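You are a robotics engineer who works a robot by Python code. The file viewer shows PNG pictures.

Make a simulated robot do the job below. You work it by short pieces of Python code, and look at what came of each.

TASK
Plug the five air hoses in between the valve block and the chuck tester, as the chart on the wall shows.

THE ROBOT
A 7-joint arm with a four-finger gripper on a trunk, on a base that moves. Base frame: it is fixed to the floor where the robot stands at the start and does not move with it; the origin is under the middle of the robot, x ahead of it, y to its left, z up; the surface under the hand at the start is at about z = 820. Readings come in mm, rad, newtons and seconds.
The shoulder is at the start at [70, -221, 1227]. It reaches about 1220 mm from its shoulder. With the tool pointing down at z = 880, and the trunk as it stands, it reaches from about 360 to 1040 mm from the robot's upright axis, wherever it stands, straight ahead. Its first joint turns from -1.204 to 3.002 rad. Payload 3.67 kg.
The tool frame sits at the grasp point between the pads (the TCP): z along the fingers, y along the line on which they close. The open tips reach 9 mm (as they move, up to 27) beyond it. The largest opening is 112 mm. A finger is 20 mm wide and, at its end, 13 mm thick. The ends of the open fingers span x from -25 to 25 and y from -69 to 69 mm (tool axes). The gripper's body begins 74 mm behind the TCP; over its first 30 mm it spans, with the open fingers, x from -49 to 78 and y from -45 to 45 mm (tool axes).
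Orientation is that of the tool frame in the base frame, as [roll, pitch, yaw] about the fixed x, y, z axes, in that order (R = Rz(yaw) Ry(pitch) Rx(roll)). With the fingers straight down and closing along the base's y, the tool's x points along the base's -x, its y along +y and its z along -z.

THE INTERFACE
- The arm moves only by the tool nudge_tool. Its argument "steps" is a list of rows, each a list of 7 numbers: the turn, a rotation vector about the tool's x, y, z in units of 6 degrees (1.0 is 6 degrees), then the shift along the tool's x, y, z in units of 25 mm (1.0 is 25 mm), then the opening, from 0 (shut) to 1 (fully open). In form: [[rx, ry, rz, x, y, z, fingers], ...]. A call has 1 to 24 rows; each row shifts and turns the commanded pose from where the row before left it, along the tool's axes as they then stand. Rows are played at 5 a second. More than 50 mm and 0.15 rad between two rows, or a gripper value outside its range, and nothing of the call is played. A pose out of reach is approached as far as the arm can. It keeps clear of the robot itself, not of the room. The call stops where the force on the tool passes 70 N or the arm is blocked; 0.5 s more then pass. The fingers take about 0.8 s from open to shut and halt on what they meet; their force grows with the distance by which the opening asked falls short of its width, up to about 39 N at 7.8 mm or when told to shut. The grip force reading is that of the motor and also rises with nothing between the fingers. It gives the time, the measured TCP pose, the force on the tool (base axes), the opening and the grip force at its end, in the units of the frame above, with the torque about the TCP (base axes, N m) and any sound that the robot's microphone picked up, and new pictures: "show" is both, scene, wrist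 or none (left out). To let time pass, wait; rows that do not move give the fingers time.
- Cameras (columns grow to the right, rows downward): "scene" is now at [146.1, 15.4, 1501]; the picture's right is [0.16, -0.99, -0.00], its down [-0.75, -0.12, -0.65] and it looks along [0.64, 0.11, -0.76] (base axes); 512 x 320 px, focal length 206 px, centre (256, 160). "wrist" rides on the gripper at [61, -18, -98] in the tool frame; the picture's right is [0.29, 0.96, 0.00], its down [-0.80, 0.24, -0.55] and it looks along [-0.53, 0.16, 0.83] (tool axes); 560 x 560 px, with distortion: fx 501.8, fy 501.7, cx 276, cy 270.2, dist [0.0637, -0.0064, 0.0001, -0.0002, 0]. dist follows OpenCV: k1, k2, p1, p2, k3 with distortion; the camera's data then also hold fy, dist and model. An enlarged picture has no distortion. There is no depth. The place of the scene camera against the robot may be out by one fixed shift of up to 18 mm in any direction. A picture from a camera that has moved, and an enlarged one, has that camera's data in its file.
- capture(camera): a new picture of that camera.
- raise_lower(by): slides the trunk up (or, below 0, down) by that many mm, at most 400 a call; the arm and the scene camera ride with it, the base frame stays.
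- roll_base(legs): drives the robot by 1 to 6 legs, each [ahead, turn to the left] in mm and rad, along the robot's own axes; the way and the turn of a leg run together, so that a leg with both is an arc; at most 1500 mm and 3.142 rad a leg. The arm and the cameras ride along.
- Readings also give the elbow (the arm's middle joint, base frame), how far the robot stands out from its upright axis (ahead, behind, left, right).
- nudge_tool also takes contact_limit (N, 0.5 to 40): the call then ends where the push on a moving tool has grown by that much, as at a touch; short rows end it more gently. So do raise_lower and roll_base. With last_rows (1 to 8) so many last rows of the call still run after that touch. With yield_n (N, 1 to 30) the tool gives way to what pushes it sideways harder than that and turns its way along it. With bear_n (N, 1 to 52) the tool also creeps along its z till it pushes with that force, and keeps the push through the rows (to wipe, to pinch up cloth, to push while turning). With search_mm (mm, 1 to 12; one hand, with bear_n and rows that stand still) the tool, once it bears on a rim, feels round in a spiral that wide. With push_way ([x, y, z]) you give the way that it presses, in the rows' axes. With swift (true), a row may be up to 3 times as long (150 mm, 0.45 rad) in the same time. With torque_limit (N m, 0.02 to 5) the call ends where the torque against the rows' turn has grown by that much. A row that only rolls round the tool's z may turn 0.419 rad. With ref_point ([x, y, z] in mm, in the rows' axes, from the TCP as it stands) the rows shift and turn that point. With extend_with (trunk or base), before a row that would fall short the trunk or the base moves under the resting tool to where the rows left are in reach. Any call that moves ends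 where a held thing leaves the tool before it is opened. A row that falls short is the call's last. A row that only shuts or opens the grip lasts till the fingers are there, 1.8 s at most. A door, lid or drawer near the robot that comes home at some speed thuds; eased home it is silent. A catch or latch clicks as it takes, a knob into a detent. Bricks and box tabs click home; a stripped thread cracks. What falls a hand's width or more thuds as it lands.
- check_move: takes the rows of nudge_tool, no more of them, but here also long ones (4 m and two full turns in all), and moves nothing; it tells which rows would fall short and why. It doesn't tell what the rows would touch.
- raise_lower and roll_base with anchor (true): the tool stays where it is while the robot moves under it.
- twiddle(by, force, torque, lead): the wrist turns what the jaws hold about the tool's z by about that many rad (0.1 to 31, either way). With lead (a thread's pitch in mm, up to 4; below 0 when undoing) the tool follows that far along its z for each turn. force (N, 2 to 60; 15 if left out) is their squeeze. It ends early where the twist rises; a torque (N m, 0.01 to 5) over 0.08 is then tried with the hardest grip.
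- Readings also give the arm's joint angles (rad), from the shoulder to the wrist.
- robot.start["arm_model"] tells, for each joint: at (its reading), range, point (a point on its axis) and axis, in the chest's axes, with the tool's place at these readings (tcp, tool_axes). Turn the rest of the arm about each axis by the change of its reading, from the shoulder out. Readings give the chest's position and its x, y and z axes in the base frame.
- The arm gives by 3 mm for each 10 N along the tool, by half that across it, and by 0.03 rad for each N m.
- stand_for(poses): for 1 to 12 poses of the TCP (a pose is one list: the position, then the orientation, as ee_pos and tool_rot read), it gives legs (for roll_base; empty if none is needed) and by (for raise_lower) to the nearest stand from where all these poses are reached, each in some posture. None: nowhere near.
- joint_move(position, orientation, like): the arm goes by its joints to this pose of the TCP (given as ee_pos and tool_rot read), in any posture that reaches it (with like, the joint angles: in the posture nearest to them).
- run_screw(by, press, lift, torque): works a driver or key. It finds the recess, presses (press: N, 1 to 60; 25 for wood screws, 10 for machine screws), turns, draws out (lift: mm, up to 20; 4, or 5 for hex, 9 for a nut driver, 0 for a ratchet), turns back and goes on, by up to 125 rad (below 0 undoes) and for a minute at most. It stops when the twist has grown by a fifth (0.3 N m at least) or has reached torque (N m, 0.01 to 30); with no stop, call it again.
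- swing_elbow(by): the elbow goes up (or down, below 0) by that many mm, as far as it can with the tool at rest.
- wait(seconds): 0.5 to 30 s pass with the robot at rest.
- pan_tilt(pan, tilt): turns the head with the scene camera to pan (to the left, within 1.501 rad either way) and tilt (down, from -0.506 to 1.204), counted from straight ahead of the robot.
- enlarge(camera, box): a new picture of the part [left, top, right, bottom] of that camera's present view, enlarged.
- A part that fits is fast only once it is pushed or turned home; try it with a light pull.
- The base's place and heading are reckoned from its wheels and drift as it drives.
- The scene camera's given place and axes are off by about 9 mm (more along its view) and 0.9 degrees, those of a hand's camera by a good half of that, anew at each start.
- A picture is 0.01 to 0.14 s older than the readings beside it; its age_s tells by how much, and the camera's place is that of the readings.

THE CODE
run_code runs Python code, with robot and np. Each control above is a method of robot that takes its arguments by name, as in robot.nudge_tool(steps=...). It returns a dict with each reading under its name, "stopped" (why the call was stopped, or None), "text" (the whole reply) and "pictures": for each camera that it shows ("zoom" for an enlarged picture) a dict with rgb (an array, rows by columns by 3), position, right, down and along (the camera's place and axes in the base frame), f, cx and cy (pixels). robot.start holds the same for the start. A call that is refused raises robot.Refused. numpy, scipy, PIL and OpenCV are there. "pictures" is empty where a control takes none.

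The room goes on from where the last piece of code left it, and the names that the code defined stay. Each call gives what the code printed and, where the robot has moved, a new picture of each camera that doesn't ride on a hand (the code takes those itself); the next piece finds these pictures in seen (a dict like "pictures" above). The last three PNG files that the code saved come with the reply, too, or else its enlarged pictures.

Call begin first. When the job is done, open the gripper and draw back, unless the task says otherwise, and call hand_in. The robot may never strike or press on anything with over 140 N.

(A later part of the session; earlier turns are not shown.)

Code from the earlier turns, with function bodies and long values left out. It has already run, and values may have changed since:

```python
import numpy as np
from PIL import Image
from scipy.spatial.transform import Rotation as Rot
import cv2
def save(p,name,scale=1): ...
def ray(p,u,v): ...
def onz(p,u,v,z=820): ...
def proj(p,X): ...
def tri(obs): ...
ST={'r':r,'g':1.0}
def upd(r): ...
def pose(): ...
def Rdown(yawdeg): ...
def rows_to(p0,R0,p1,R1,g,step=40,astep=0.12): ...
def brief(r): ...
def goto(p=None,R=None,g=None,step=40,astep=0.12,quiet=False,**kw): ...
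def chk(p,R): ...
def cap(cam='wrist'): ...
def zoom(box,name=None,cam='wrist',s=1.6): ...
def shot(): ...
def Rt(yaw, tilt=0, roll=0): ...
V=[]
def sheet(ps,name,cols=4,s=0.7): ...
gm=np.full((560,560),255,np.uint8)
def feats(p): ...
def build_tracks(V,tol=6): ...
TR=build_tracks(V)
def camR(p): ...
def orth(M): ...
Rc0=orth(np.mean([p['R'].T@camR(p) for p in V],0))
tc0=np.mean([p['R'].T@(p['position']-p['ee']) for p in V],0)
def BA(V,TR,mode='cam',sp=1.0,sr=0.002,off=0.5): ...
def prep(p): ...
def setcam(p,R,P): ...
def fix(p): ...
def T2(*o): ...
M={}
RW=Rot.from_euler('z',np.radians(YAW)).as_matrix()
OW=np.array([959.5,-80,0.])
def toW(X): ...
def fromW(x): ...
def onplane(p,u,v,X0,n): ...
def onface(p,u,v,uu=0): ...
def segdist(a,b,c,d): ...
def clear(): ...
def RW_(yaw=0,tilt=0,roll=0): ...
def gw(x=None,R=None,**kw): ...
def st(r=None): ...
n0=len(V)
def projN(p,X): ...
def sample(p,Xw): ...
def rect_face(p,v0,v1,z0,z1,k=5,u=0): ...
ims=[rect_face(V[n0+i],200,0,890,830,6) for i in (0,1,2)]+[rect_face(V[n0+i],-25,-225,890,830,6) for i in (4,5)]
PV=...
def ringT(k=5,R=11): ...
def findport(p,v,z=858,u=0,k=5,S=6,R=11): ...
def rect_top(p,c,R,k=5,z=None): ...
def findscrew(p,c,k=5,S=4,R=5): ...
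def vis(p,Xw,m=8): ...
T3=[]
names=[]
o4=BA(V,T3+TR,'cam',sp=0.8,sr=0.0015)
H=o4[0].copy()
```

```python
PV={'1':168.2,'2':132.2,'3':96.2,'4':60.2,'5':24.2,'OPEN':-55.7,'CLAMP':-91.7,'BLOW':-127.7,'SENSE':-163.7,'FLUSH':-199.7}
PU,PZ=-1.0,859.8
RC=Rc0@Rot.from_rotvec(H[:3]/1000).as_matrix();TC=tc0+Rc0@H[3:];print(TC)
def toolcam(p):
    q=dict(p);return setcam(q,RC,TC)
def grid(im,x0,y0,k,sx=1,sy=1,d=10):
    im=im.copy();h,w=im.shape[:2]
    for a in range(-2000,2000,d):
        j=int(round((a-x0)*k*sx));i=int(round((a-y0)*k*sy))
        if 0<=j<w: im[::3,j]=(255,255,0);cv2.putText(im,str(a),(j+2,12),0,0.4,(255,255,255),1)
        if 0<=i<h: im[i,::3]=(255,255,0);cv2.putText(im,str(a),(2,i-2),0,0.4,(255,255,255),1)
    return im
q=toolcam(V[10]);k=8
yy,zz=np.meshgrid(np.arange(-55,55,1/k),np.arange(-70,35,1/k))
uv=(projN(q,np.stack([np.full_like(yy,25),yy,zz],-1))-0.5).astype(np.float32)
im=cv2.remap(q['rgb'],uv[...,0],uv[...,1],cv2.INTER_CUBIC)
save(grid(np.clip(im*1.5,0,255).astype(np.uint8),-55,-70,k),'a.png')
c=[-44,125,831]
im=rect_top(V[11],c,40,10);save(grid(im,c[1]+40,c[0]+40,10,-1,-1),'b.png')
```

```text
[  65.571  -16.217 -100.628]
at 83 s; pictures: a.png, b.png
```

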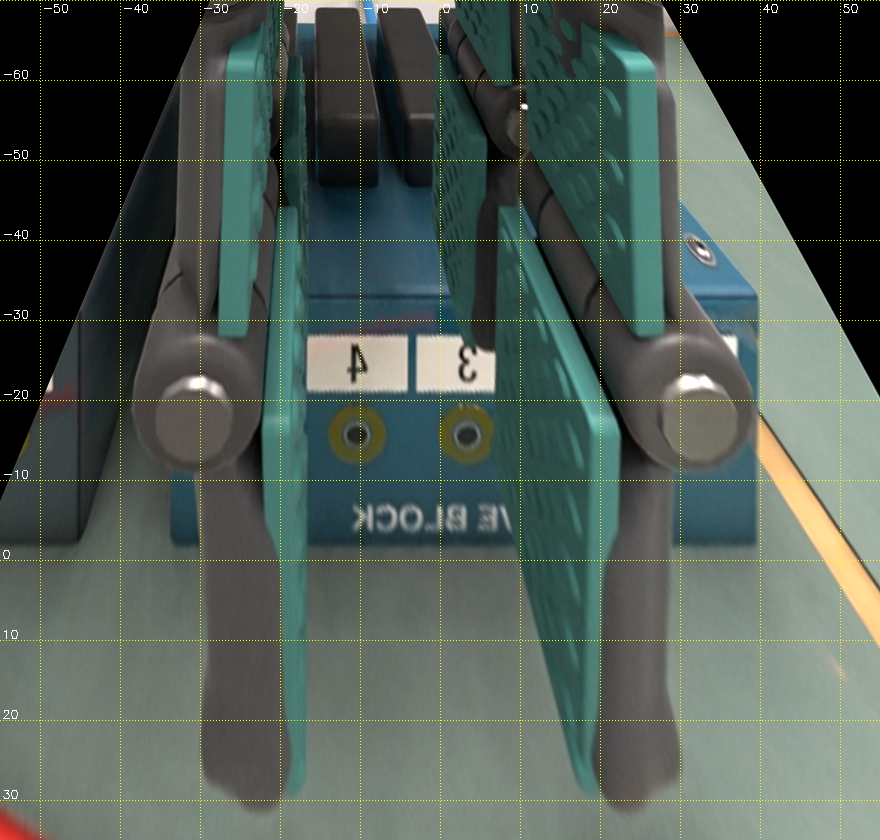

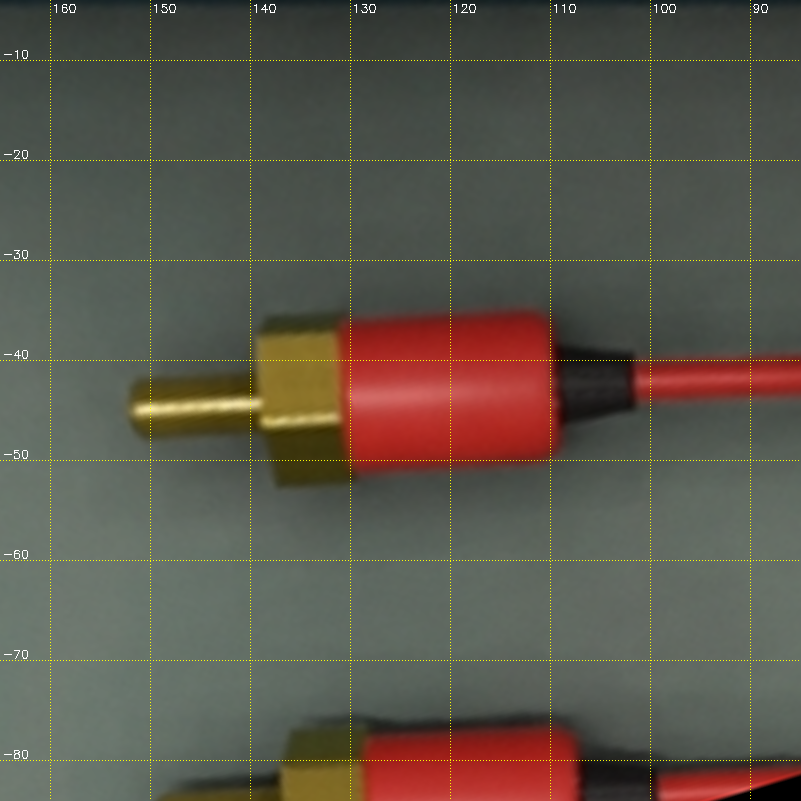

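```python
ST['est']=None
def reading():
    r=ST['r'];return np.array(r['ee_pos'],float),Rot.from_euler('xyz',r['tool_rot']).as_matrix()
def pose():
    return ST['est'] if ST['est'] is not None else reading()
def blend(a,b,w):
    return a[0]+w*(b[0]-a[0]),a[1]@Rot.from_rotvec(w*Rot.from_matrix(a[1].T@b[1]).as_rotvec()).as_matrix()
def goto(p=None,R=None,g=None,step=40,astep=0.12,quiet=False,gain=0.25,hold=0,**kw):
    p0,R0=pose()
    p=p0 if p is None else np.array(p,float)
    R=R0 if R is None else R
    if g is not None: ST['g']=g
    rows=rows_to(p0,R0,p,R,ST['g'],step,astep)+[[0,0,0,0,0,0,ST['g']]]*hold
    while rows:
        r=upd(robot.nudge_tool(steps=rows[:24],**kw));rows=rows[24:]
        if r['stopped']: break
    rd=reading()
    ST['est']=rd if (r['stopped'] or np.linalg.norm(rd[0]-p)>6) else blend((p,R),rd,gain)
    for l in r['text'].split('\n'):
        if any(k in l.lower() for k in ('sound','click','thud','short','heard')): print('  >>',l)
    if not quiet: brief(r)
    return r
def tool_of(p):
    R=orth(camR(p))@RC.T;return np.array(p['position'])-R@TC,R
def look(w=0.6):
    p=fix(shot())
    e=tool_of(p) if ST['est'] is None else blend(ST['est'],tool_of(p),w)
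    ST['est']=e;setcam(p,e[1]@RC,e[0]+e[1]@TC);return p
def plug_pts(tip,d):
    d=np.array(d,float);d/=np.linalg.norm(d);a=np.cross(d,[0,1,0] if abs(d[1])<0.7 else [1,0,0]);a/=np.linalg.norm(a);b=np.cross(d,a)
    th=np.linspace(0,2*np.pi,49)[:,None]
    return [np.array(tip)-s*d+r*(np.cos(th)*a+np.sin(th)*b) for s,r in [(0,2.2),(14,3),(14,8),(22,7.5),(43,7.5),(51,2.8)]]
def overlay(p,curves,name,box=None,s=2,gain=1.25):
    im=p['rgb'];box=box or [0,0,im.shape[1],im.shape[0]]
    im=cv2.resize(im[box[1]:box[3],box[0]:box[2]],None,fx=s,fy=s,interpolation=cv2.INTER_CUBIC)
    im=np.clip(im*float(gain),0,255).astype(np.uint8)
    for c in curves:
        uv=(projN(p,c)-box[:2])*s-0.5
        cv2.polylines(im,[np.round(uv*16).astype(np.int32)],False,(0,255,255),1,cv2.LINE_AA,4)
    if name: Image.fromarray(im).save(name)
    return im
def dirW(a,pitch=0): return np.array([np.cos(np.radians(a))*np.cos(np.radians(pitch)),np.sin(np.radians(a))*np.cos(np.radians(pitch)),np.sin(np.radians(pitch))])
def topview(p,c,name,R=40,k=10,gain=1.25):
    im=np.clip(rect_top(p,c,R,k)*float(gain),0,255).astype(np.uint8);im=grid(im,c[1]+R,c[0]+R,k,-1,-1)
    if name: save(im,name)
    return im
gw([-50,0,1000],RW_(45),g=0.27,step=30)
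gw([-46,109,985],RW_(93.2),step=30)
gw([-44,109,925],step=20,contact_limit=5)
p=look();st()
overlay(p,plug_pts(fromW([-44.8,152,831]),RW@dirW(93.2)),'a.png')
topview(p,[-44,125,831],'b.png');
```

```text
t 84.5 W [ -49.8    0.1 1000.2] ang [ 0.   0.1 44.9] F [0.1 0.1 0.9] w 30.1 gf 0.0 | forearm axis 188 wrist axis 127 cam 95 |  
t 87.0 W [-46.  109.4 985.1] ang [ 0.   0.1 93.2] F [-0.3  0.2 -0.1] w 30.1 gf 0.0 | forearm axis 182 wrist axis 133 cam 157 |  
t 89.9 W [-44.1 108.6 924.9] ang [ 0.   0.1 93.3] F [0.4 0.2 0. ] w 30.1 gf 0.1 | forearm axis 147 wrist axis 135 cam 164 |  
t 90.9 W [-43.8 108.  925.3] ang [ 0.1  0.2 93.3] F [ 0.1 -0.4 -0.5] w 30.1 gf 0.0 | forearm axis 147 wrist axis 135 cam 164 |
at 91 s; pictures: scene, a.png, b.png
```

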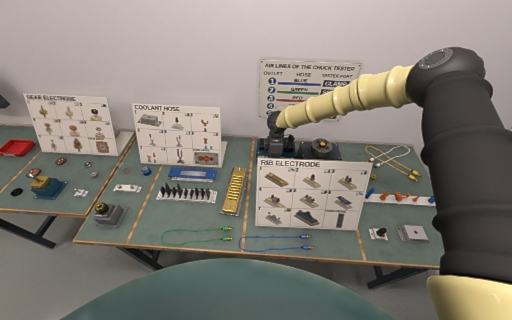

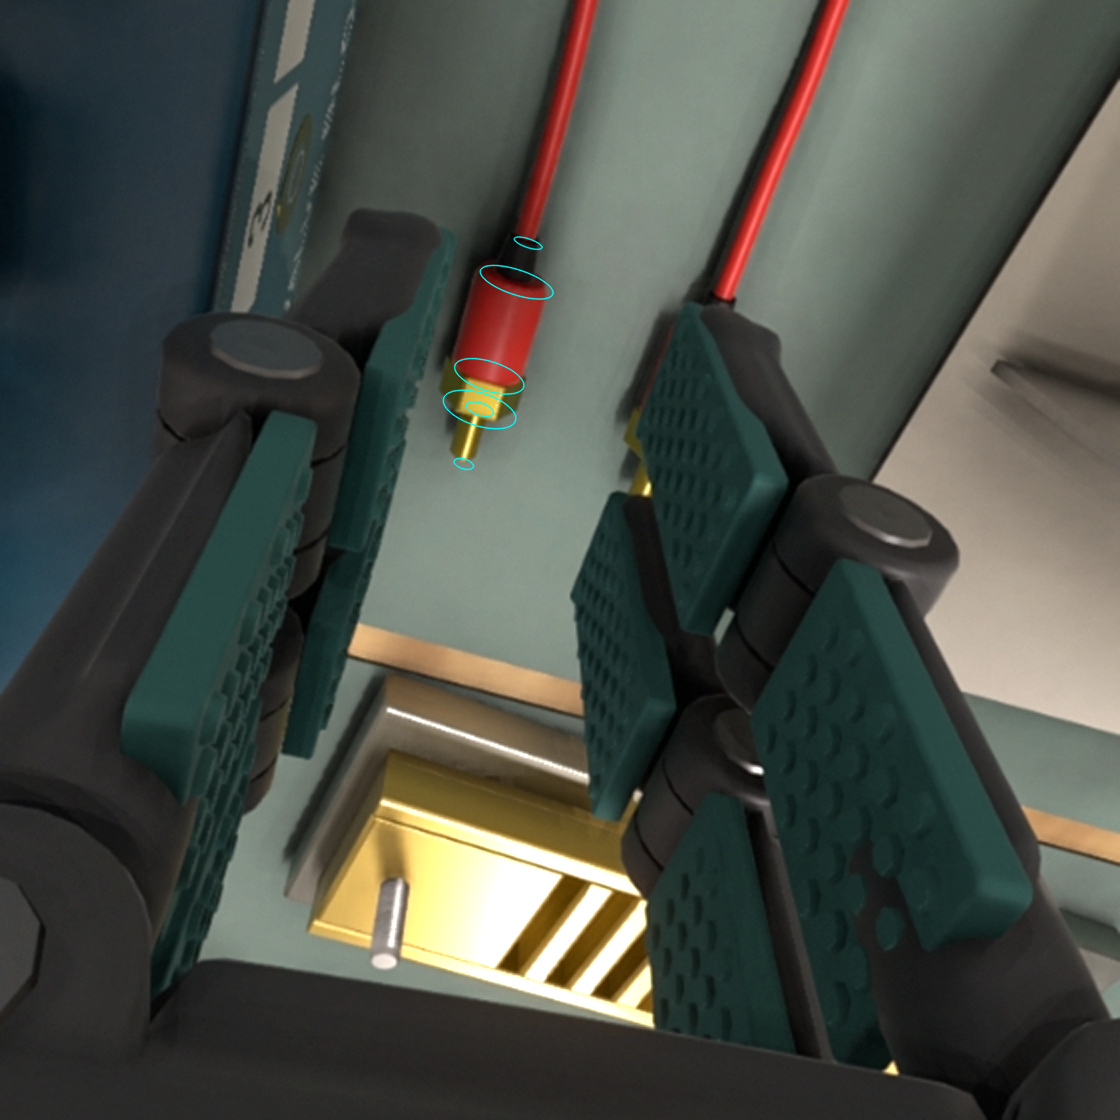

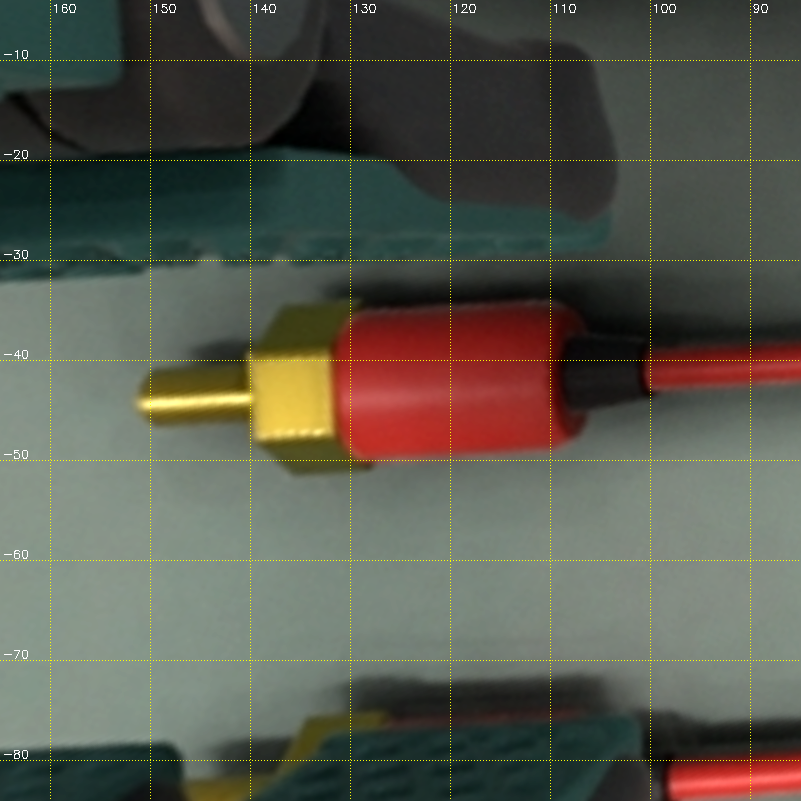

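```python
tip=np.array([-43.6,150.8,831]);a=93.0
c=tip-43*dirW(a)
gw([c[0],c[1],872],RW_(a),g=0.24,step=10,contact_limit=4)
p=look();st()
topview(p,[-44,125,831],'b.png');
overlay(p,plug_pts(fromW(tip),RW@dirW(a)),'a.png');
```

```text
t 93.6 W [-41.4 108.1 871.7] ang [ 0.1 -0.1 93. ] F [-0.1 -0.1  0.2] w 27.5 gf 0.1 | forearm axis 119 wrist axis 138 cam 187 |  
t 94.6 W [-41.2 109.2 871.4] ang [ 0.2 -0.2 92.9] F [ 1.3  0.6 -0.8] w 27.5 gf 0.1 | forearm axis 120 wrist axis 139 cam 187 |
at 95 s; pictures: scene, b.png, a.png
```

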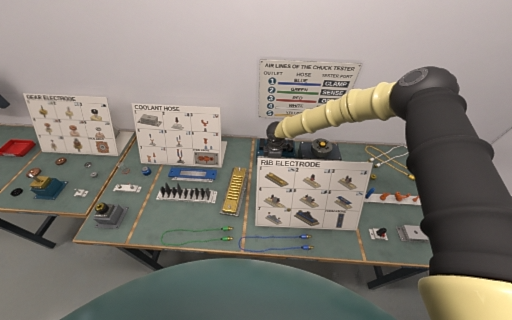

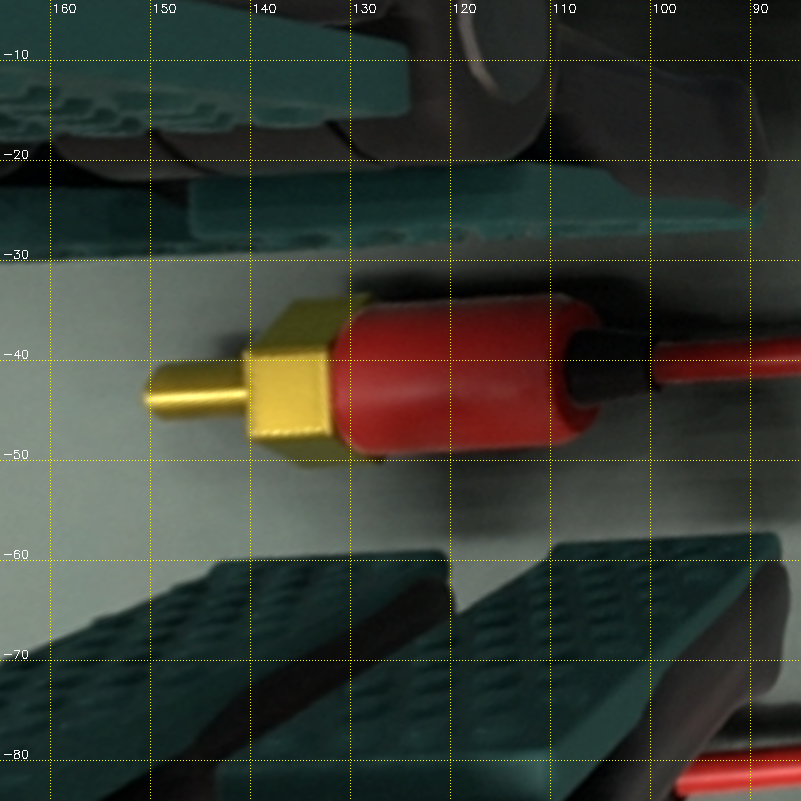

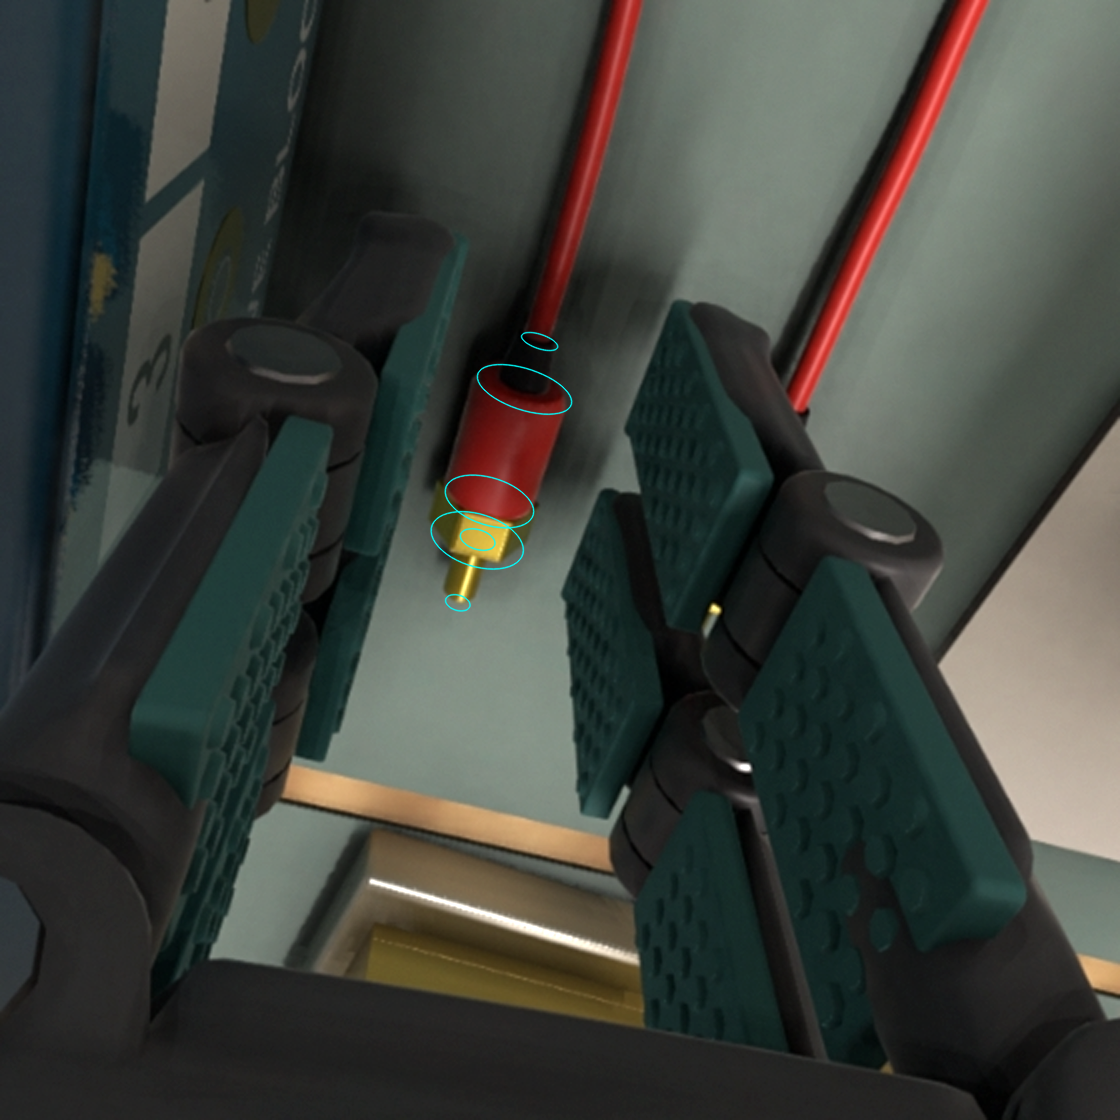

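```python
tip=np.array([-42.9,149.8,831]);c=tip-43*dirW(a)
gw([c[0],c[1],858],step=5,contact_limit=3)
r=gw([c[0],c[1],843],step=1.0,contact_limit=3)
print(r['text'])
p=look();st()
overlay(p,plug_pts(fromW(tip),RW@dirW(a)),'a.png');
```

```text
t 95.7 W [-40.9 107.  857.8] ang [ 0.2 -0.2 92.9] F [0.5 0.4 0.6] w 27.5 gf 0.1 | forearm axis 113 wrist axis 139 cam 195 |  
t 98.9 W [-41.1 107.6 848.6] ang [ 0.3 -0.2 92.8] F [0.5 0.5 0.2] w 27.5 gf 0.1 | forearm axis 108 wrist axis 140 cam 200 | stopped in row 14: the force on the tool changed by as much as was asked; the commanded pose now lies on the row's line, as far along as the tool got 
t: 98.9
ee_pos: [907.4, 22.7, 848.6]
tool_rot: [3.136, 0.004, -1.417]
force: [0.4, 0.5, 0.2]
ft_torque: [-0.01, 0.0, -0.02]
grip_width: 27.5
grasp_force: 0.1
joint angles: [1.628, 0.155, 0.759, 1.396, -1.307, -0.796, -0.616]
elbow: [723.7, -277.4, 1397.1]
joints allow a turn about the tool's z of: [4.538, -2.269]
trunk travel left (down, up): [-843.0, -3.0]
robot x, y, heading: [135.3, 0.4, -0.002]
stands out: [839.0, 280.0, 300.0, 370.0]
chest position: [134.6, -0.5, 1394.2]
chest axes: [[1.0, 0.0, -0.0001], [0.0, 1.0, 0.0003], [0.0001, -0.0003, 1.0]]
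head pan, tilt: [0.164, 0.869]
stopped in row 14: the force on the tool changed by as much as was asked; the commanded pose now lies on the row's line, as far along as the tool got
t 99.9 W [-40.3 107.2 849.3] ang [ 0.3 -0.2 92.8] F [-0.2 -0.4 -0.3] w 27.5 gf 0.1 | forearm axis 109 wrist axis 140 cam 200 |
at 100 s; pictures: scene, a.png
```

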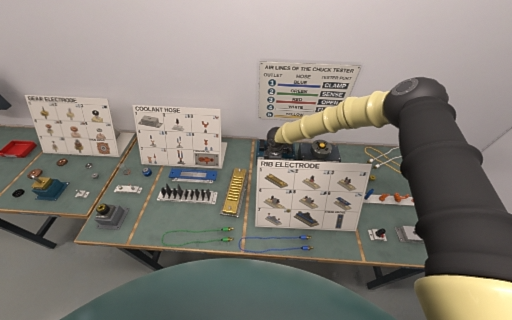

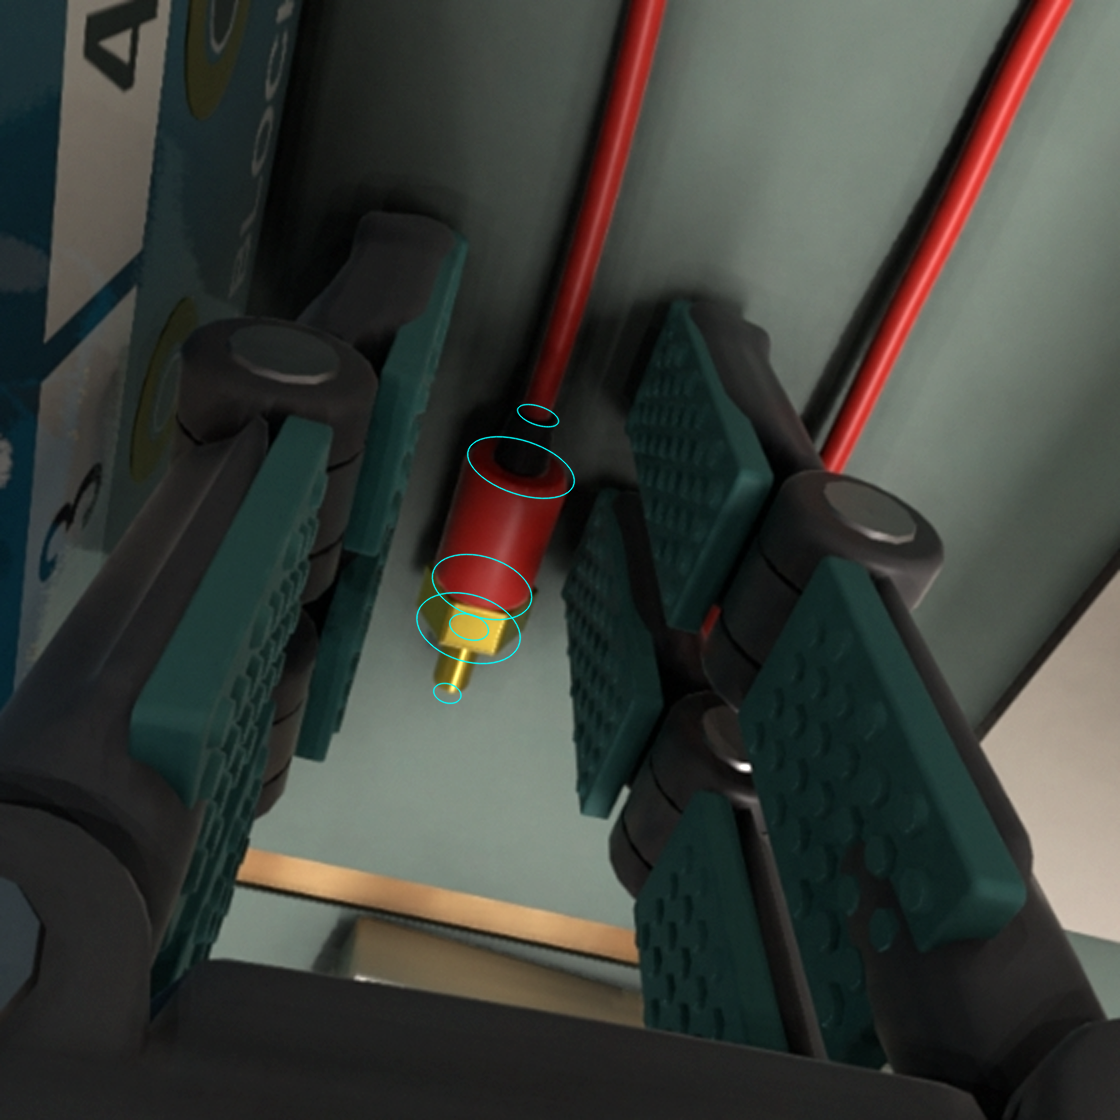

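```python
def rel(dW,g=None,**kw):
    p0,R0=pose();r=goto(p0+RW@np.array(dW,float),None,g=g,quiet=True,**kw);st(r);return r
def grip(g,n=1):
    ST['g']=g
    r=upd(robot.nudge_tool(steps=[[0,0,0,0,0,0,g]]*n));st(r);return r
rel([0,0,0.8])
grip(0.12);grip(0.0,3)
p=look();st()
def inhand(p,x,z,y=0,pitch=0,yaw=0):
    # tip at tool (x,y,z); direction -x pitched up by pitch
    d=np.array([-np.cos(np.radians(pitch))*np.cos(np.radians(yaw)),np.sin(np.radians(yaw)),-np.sin(np.radians(pitch))])
    return plug_pts([x,y,z],d)
overlay(toolcam(p),inhand(p,-41.5,19),'a.png',[150,130,370,400],4);
save(p,'w.png',1.6)
```

```text
t 101.0 W [-40.9 107.3 849.6] ang [ 0.3 -0.2 92.8] F [ 0.  -0.5 -0.5] w 27.5 gf 0.1 | forearm axis 109 wrist axis 140 cam 200 |  
t 101.8 W [-40.9 107.3 849.6] ang [ 0.3 -0.2 92.8] F [0.2 0.4 0.2] w 17.6 gf 15.5 | forearm axis 109 wrist axis 140 cam 200 |  
t 102.6 W [-40.9 107.3 849.6] ang [ 0.3 -0.2 92.8] F [-0.6  0.1  1.7] w 17.6 gf 38.8 | forearm axis 109 wrist axis 140 cam 200 |  
t 103.7 W [-40.6 107.9 849.8] ang [ 0.3 -0.1 92.8] F [0.6 0.1 1.3] w 17.6 gf 38.6 | forearm axis 109 wrist axis 140 cam 200 |
at 104 s; pictures: scene, a.png, w.png
```

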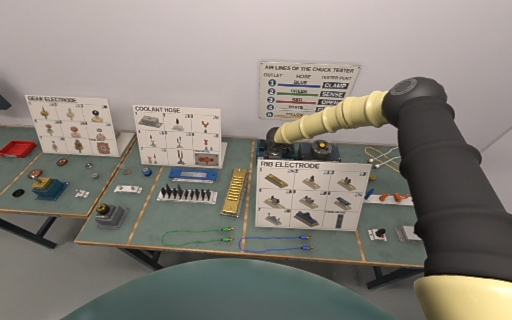

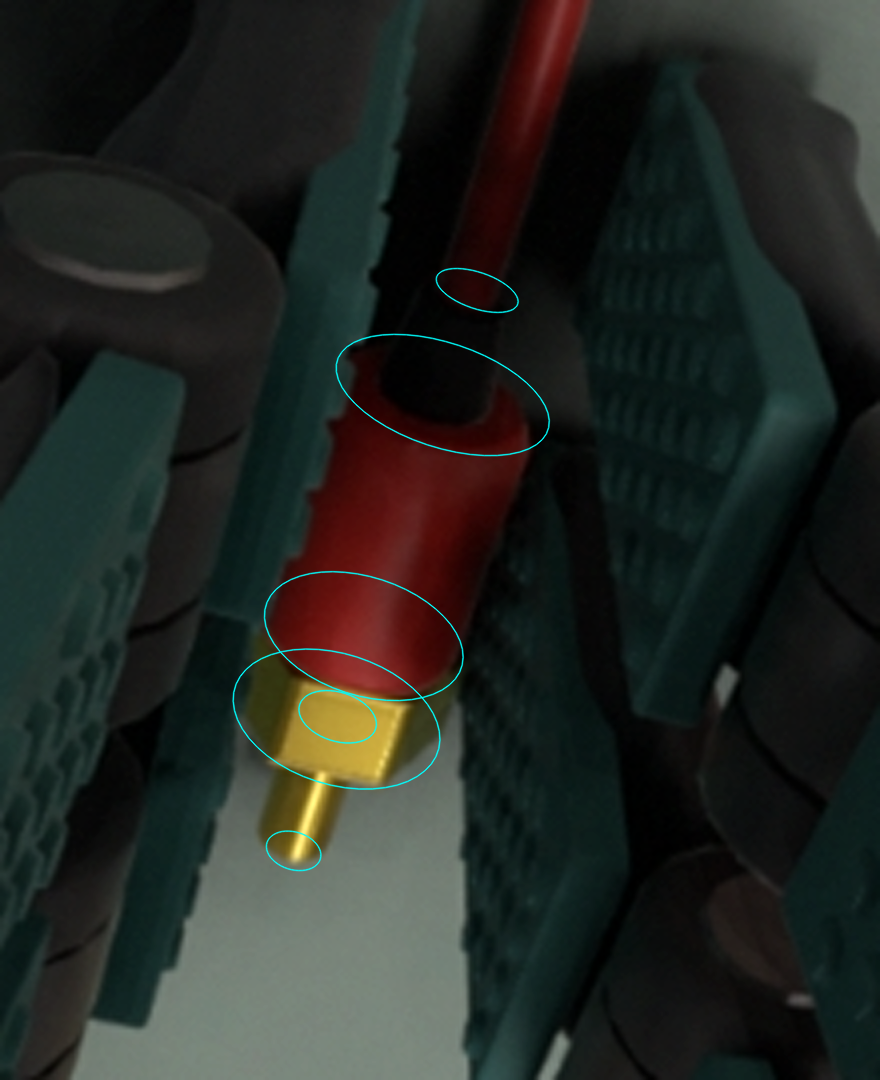

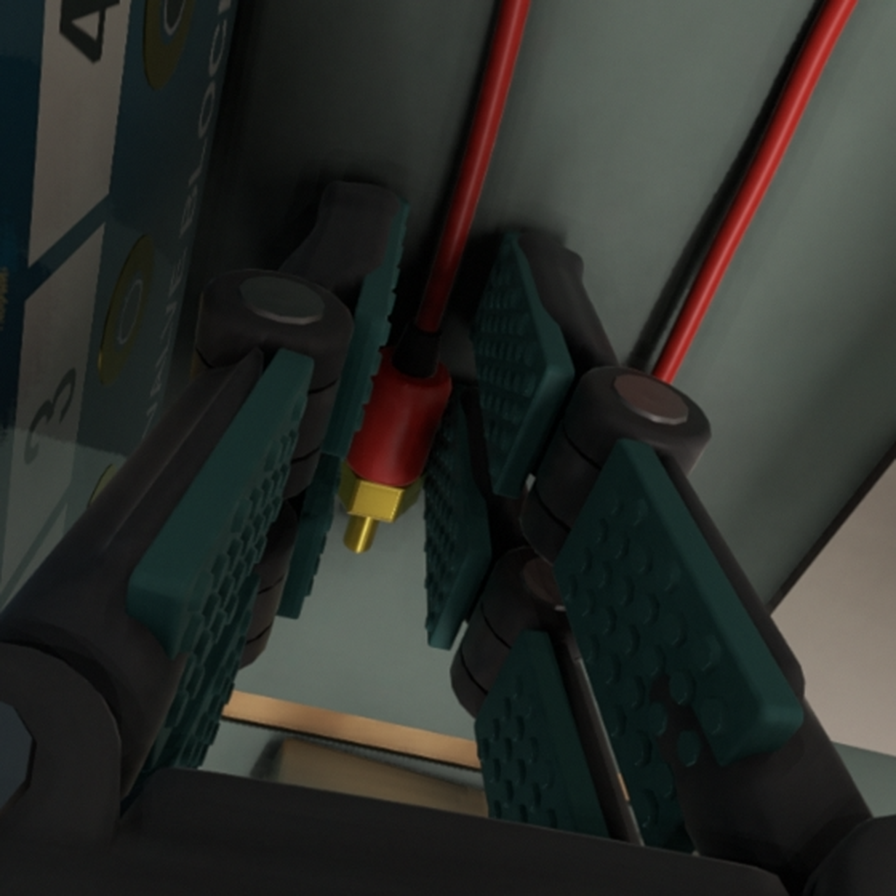

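```python
gw([-46,107,900],step=15)
gw([-60,40,905],RW_(30),step=15,astep=0.08)
gw([-60,-55.7,900],RW_(0),step=15,astep=0.08)
gw([-54,-55.7,879],RW_(0),step=8,contact_limit=4)
p=look();st()
def ringpts(n,r=9.4): 
    th=np.linspace(0,2*np.pi,49);return np.array([fromW([PU,PV[n]+r*np.cos(t),PZ+r*np.sin(t)]) for t in th])
def t2b(p,cs):
    e=tool_of(p);return [c@e[1].T+e[0] for c in cs]
overlay(p,t2b(p,inhand(p,-41.5,19))+[ringpts('OPEN'),ringpts('OPEN',3.3)],'a.png',[150,150,370,420],4,1.6);
save(p,'w.png',1.6)
```

```text
t 105.6 W [-46.  106.8 899.5] ang [ 0.3 -0.1 92.8] F [-1.2 -0.7 -0.1] w 17.6 gf 39.1 | forearm axis 132 wrist axis 134 cam 170 |  
t 109.4 W [-60.2  39.8 904.5] ang [ 0.1 -0.1 30. ] F [ 0.1  0.4 -0.2] w 17.6 gf 38.4 | forearm axis 123 wrist axis 117 cam 89 |  
t 111.8 W [-59.9 -55.8 899.7] ang [ 0.1 -0.   0.1] F [-0.1  0.5  0.7] w 17.6 gf 38.5 | forearm axis 118 wrist axis 115 cam 80 |  
t 113.2 W [-54.  -55.3 878.6] ang [ 0.  -0.  -0.1] F [ 0.2 -1.2 -0.9] w 17.6 gf 38.6 | forearm axis 112 wrist axis 121 cam 101 |  
t 114.2 W [-54.2 -54.5 878.5] ang [ 0.1 -0.1 -0.1] F [-1.1  0.3 -0.5] w 17.6 gf 38.9 | forearm axis 111 wrist axis 120 cam 101 |
at 114 s; pictures: scene, a.png, w.png
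```

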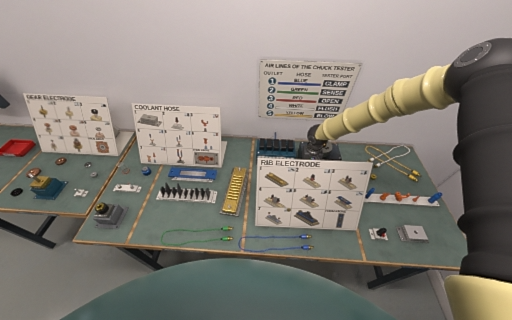

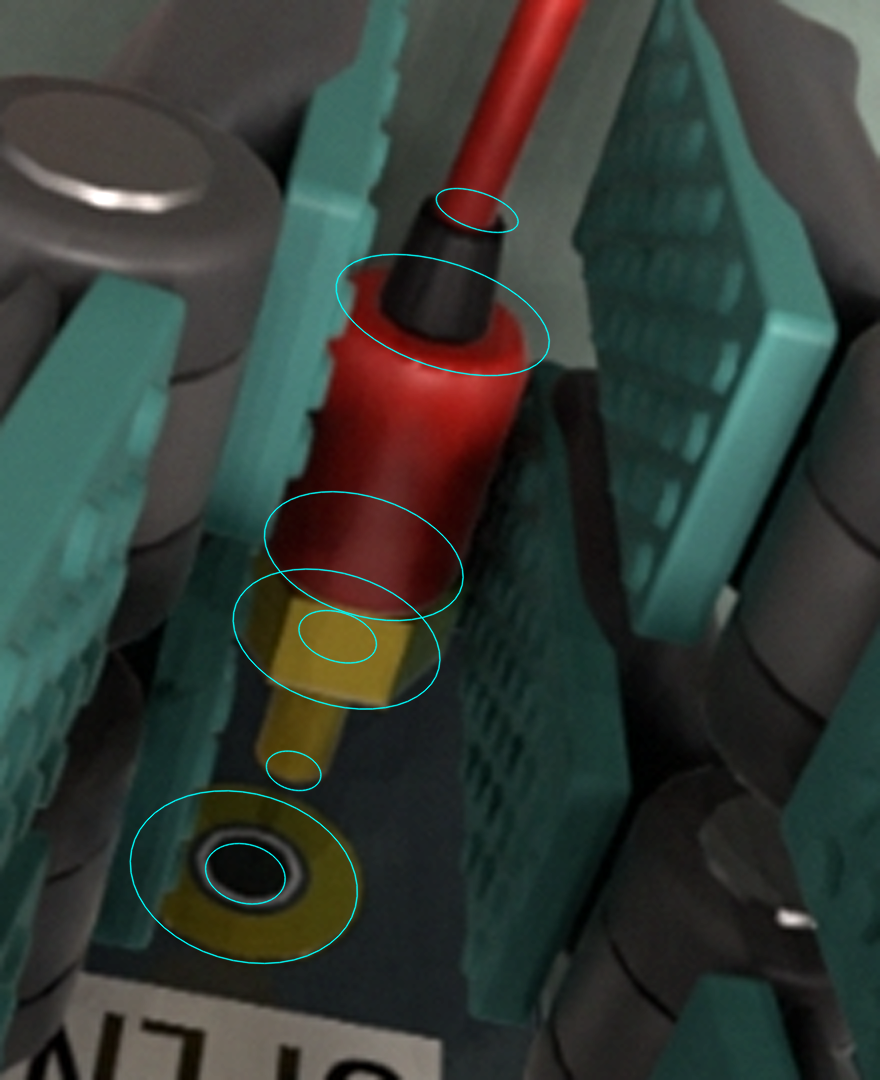

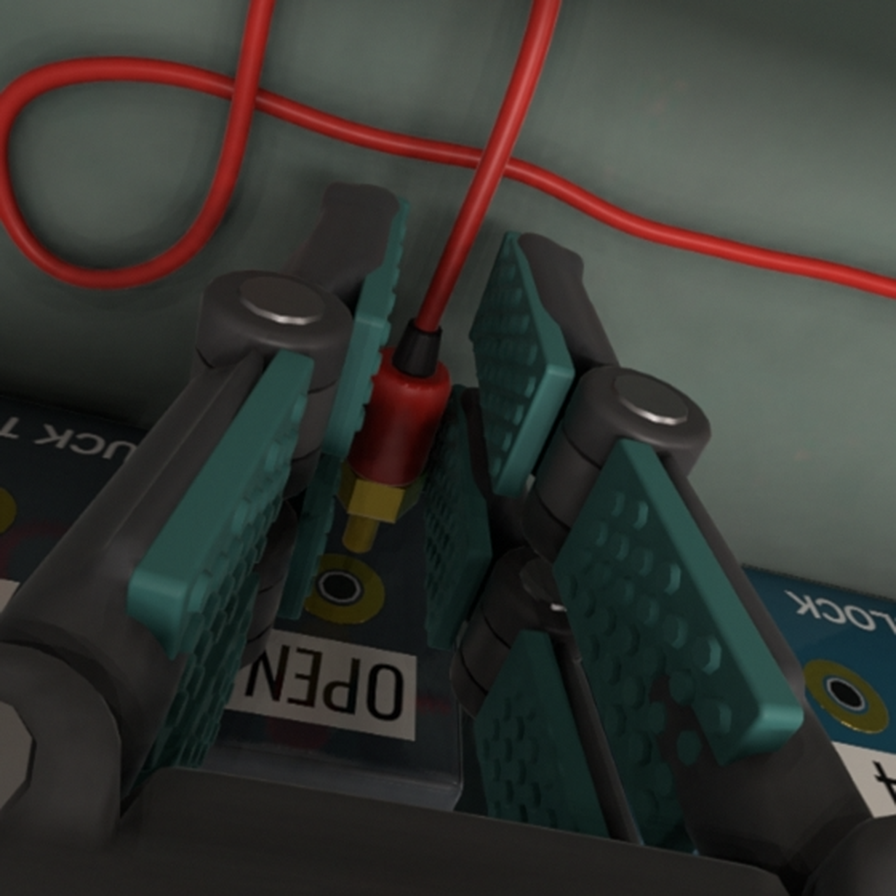

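```python
def findhole(p,n,k=8,S=4,R=5.5):
    im=rect_face(p,PV[n]+S+R,PV[n]-S-R,PZ+S+R,PZ-S-R,k,PU).astype(np.float32)[...,2]
    y,x=np.mgrid[-R*k:R*k+1,-R*k:R*k+1]/k;r=np.hypot(x,y)
    t=np.exp(-((r-3.9)/0.5)**2).astype(np.float32)
    m=cv2.matchTemplate(im,t,cv2.TM_CCOEFF_NORMED);_,s,_,(j,i)=cv2.minMaxLoc(m)
    return np.array([0,S-j/k,S-i/k]),s
def anchor(p,n):
    d,s=findhole(p,n);print('hole offset',d,'score %.2f'%s)
    if s>0.45:
        p['position']=p['position']-RW@d;ST['est']=tool_of(p)
    return s
def tipW():
    e=pose();return toW(e[0]+e[1]@TIP)
def tip_to(n,u,dv=0,dz=0,R=None,**kw):
    R=pose()[1] if R is None else R
    r=goto(fromW([u,PV[n]+dv,PZ+dz])-R@TIP,R,quiet=True,gain=0.0,**kw);st(r);print('   tip',tipW()-[PU,PV[n],PZ]);return r
def showport(p,n,name='a.png'):
    overlay(p,t2b(p,inhand(p,TIP[0],TIP[2],TIP[1]))+[ringpts(n),ringpts(n,3.9)],name,[150,170,350,410],4,1.6)
TIP=np.array([-40.8,-0.2,19.0])
anchor(p,'OPEN');print(tipW())
tip_to('OPEN',-7,R=RW_(0),step=4,contact_limit=3)
p=look(0.0);anchor(p,'OPEN');print(tipW()-[PU,PV['OPEN'],PZ]);showport(p,'OPEN')
```

```text
hole offset [ 0.    0.25 -0.75] score 0.90
[-13.374 -54.957 860.265]
t 115.1 W [-47.8 -55.5 878.8] ang [0. 0. 0.] F [ 0.   0.4 -0.2] w 17.6 gf 39.6 | forearm axis 117 wrist axis 127 cam 104 |  
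   tip [-6.  0. -0.]
hole offset [ 0.     0.25  -0.375] score 0.94
[-6.    -0.25   0.375]
at 116 s; pictures: scene, a.png
```

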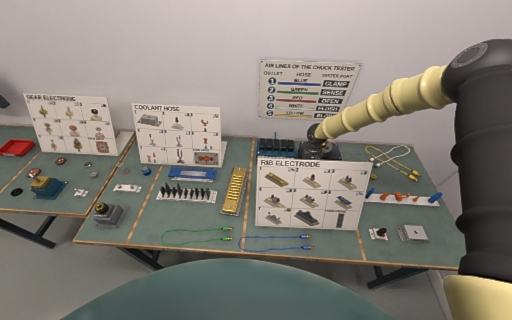

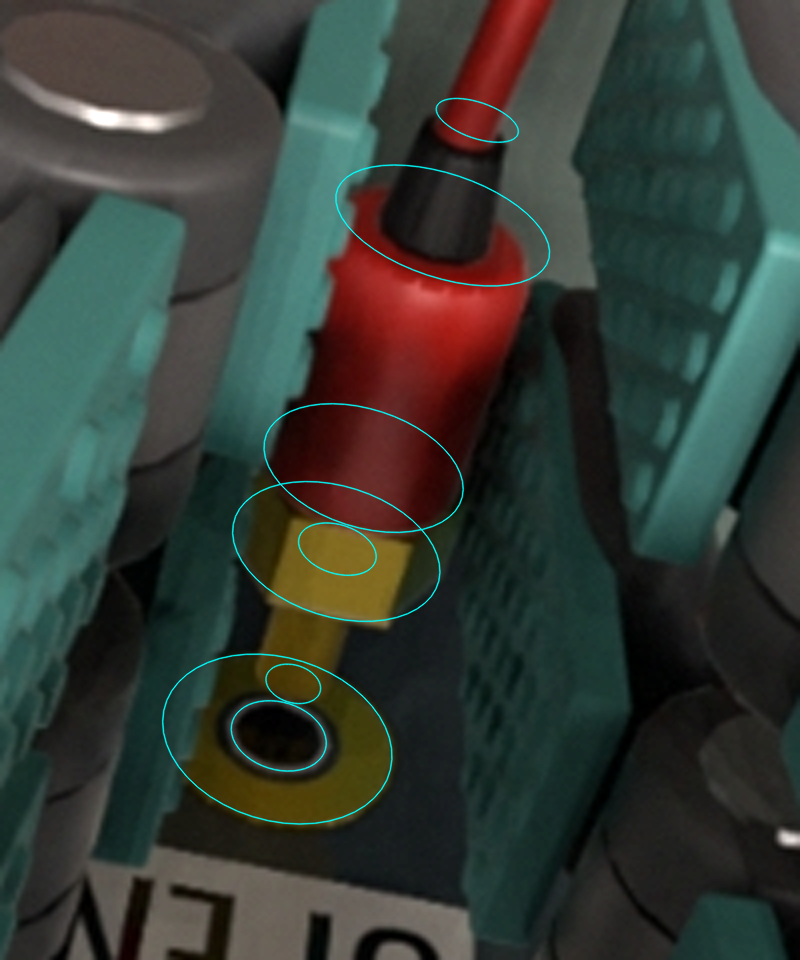

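```python
r=tip_to('OPEN',7,step=1.0,contact_limit=5)
p=look(0.0);showport(p,'OPEN');print(ST['r']['text'])
```

```text
t 117.8 W [-45.2 -55.6 878. ] ang [-0.3 -0.1 -0.3] F [-1.5 -0.5 -0.5] w 17.6 gf 38.7 | forearm axis 118 wrist axis 130 cam 106 | stopped in row 6: the force on the tool changed by as much as was asked; the commanded pose now lies on the row's line, as far along as the tool got 
   tip [-3.341 -0.4   -0.758]
t: 118.9
ee_pos: [920.4, -140.0, 878.0]
tool_rot: [-3.137, 0.001, -3.039]
force: [-1.2, -0.6, -0.1]
mean force: [-0.75, 0.11, 0.13]
ft_torque: [-0.04, 0.03, -0.01]
grip_width: 17.6
grasp_force: 39.2
joint angles: [1.813, 0.274, 0.504, 1.518, -1.1, -0.639, 0.766]
elbow: [704.0, -344.7, 1474.4]
trunk travel left (down, up): [-834.0, 6.0]
robot x, y, heading: [135.3, 0.4, -0.002]
stands out: [856.0, 280.0, 300.0, 436.0]
chest position: [133.9, -0.8, 1385.6]
chest axes: [[1.0, 0.0, -0.0002], [0.0, 1.0, 0.0003], [0.0002, -0.0003, 1.0]]
head pan, tilt: [0.164, 0.869]
at 119 s; pictures: scene, a.png
```

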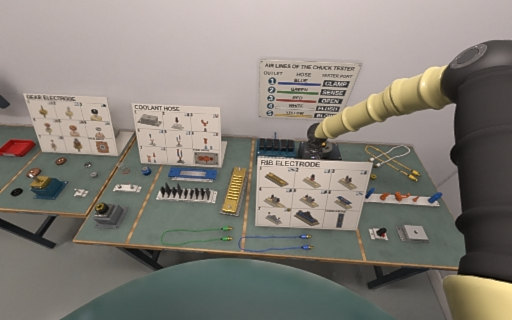

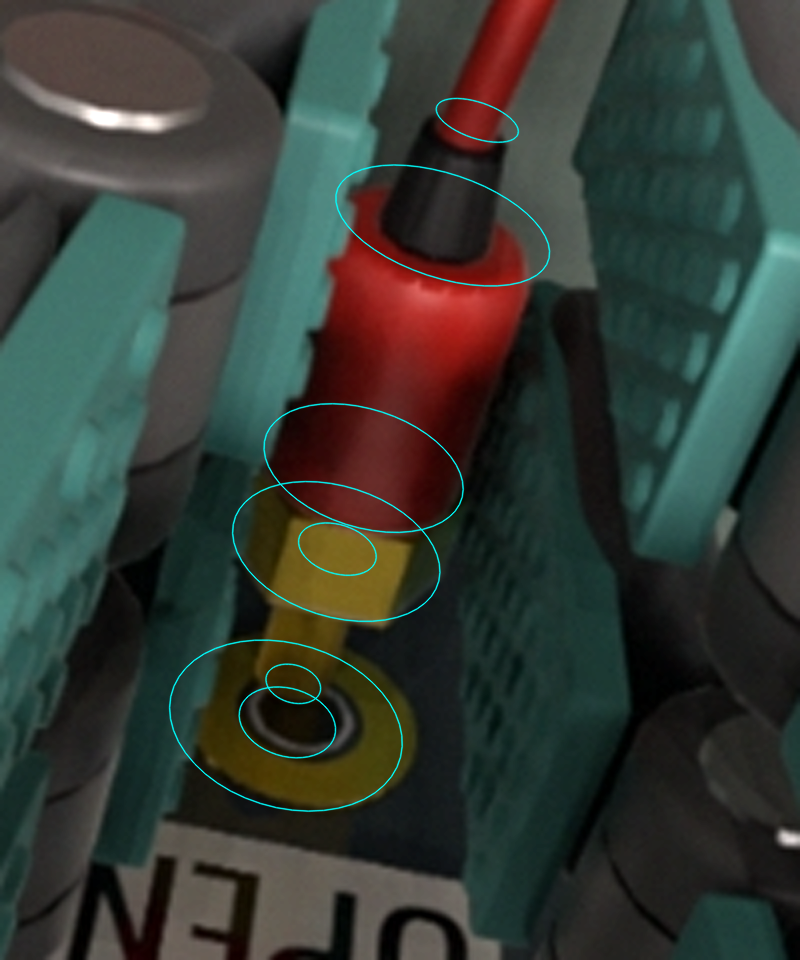

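```python
TIP=np.array([-43.3,0.2,21.8])
rel([-4,0,0],gain=0.3)
p=look(0.4);anchor(p,'OPEN');print(tipW()-[PU,PV['OPEN'],PZ])
tip_to('OPEN',-5,R=RW_(0),step=2)
p=look(0.2);anchor(p,'OPEN');print(tipW()-[PU,PV['OPEN'],PZ]);showport(p,'OPEN','b.png')
r=tip_to('OPEN',7,step=1.0,contact_limit=5)
p=look(0.3);showport(p,'OPEN')
```

```text
t 119.5 W [-49.4 -55.5 878.2] ang [-0.3 -0.1 -0.2] F [ 0.  -0.8  0.1] w 17.6 gf 38.6 | forearm axis 115 wrist axis 125 cam 103 |  
hole offset [ 0.     0.125 -0.375] score 0.94
[-5.369 -0.425 -2.958]
t 121.3 W [-48.3 -55.9 881.6] ang [0. 0. 0.] F [-0.7  0.5  0.7] w 17.6 gf 38.6 | forearm axis 117 wrist axis 127 cam 101 |  
   tip [-4.  0. -0.]
hole offset [0.    0.    0.125] score 0.85
[-3.784  0.15  -0.357]
t 124.1 W [-44.1 -56.6 880.3] ang [0.3 0.  0.4] F [-0.4 -0.5  0.4] w 17.6 gf 38.8 | forearm axis 120 wrist axis 131 cam 105 | stopped in row 7: the force on the tool changed by as much as was asked; the commanded pose now lies on the row's line, as far along as the tool got 
   tip [ 0.239 -0.285 -1.299]
at 125 s; pictures: scene, b.png, a.png
```

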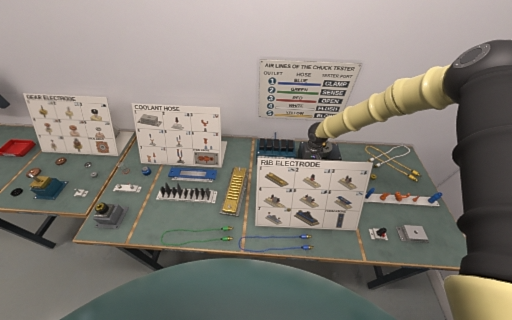

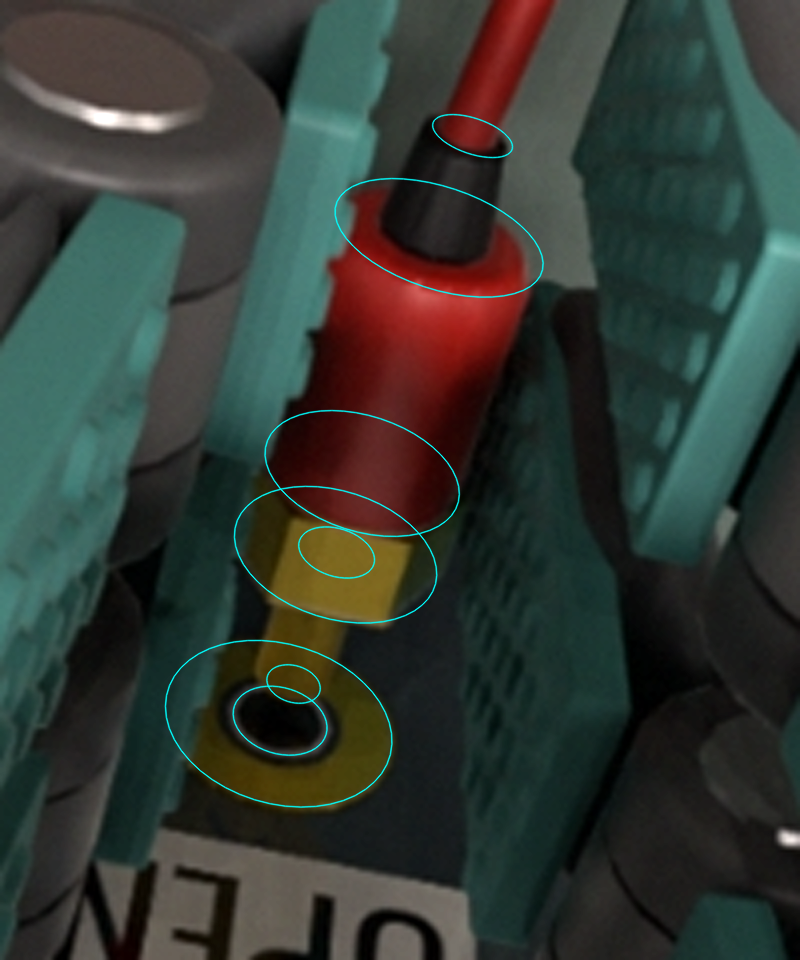

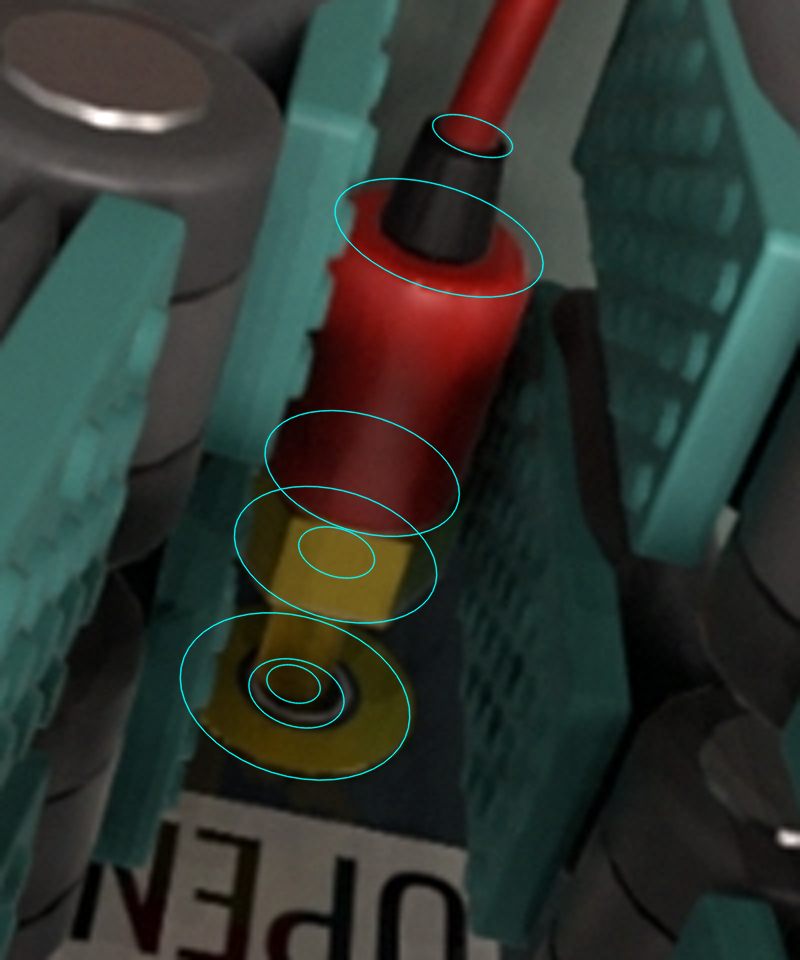

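```python
def zoomc(box,name='a.png',gain=2.0,s=1.6):
    p=robot.enlarge(camera='wrist',box=[float(b) for b in box])['pictures']['zoom']
    im=(255*(np.clip(p['rgb']/255.*gain,0,1))**0.8).astype(np.uint8)
    if name: save(im,name,s)
    return p
z=zoomc([180,285,273,378])
print({k:v for k,v in z.items() if k!='rgb'})
```

```text
{'position': array([ 863.4, -166.4,  977.7]), 'right': array([-0.395,  0.919,  0.005]), 'down': array([0.764, 0.326, 0.556]), 'along': array([ 0.51 ,  0.223, -0.831]), 'f': 3030.0, 'cx': 578.0, 'cy': -89.4, 'age_s': 0.035}
at 125 s; pictures: a.png
```

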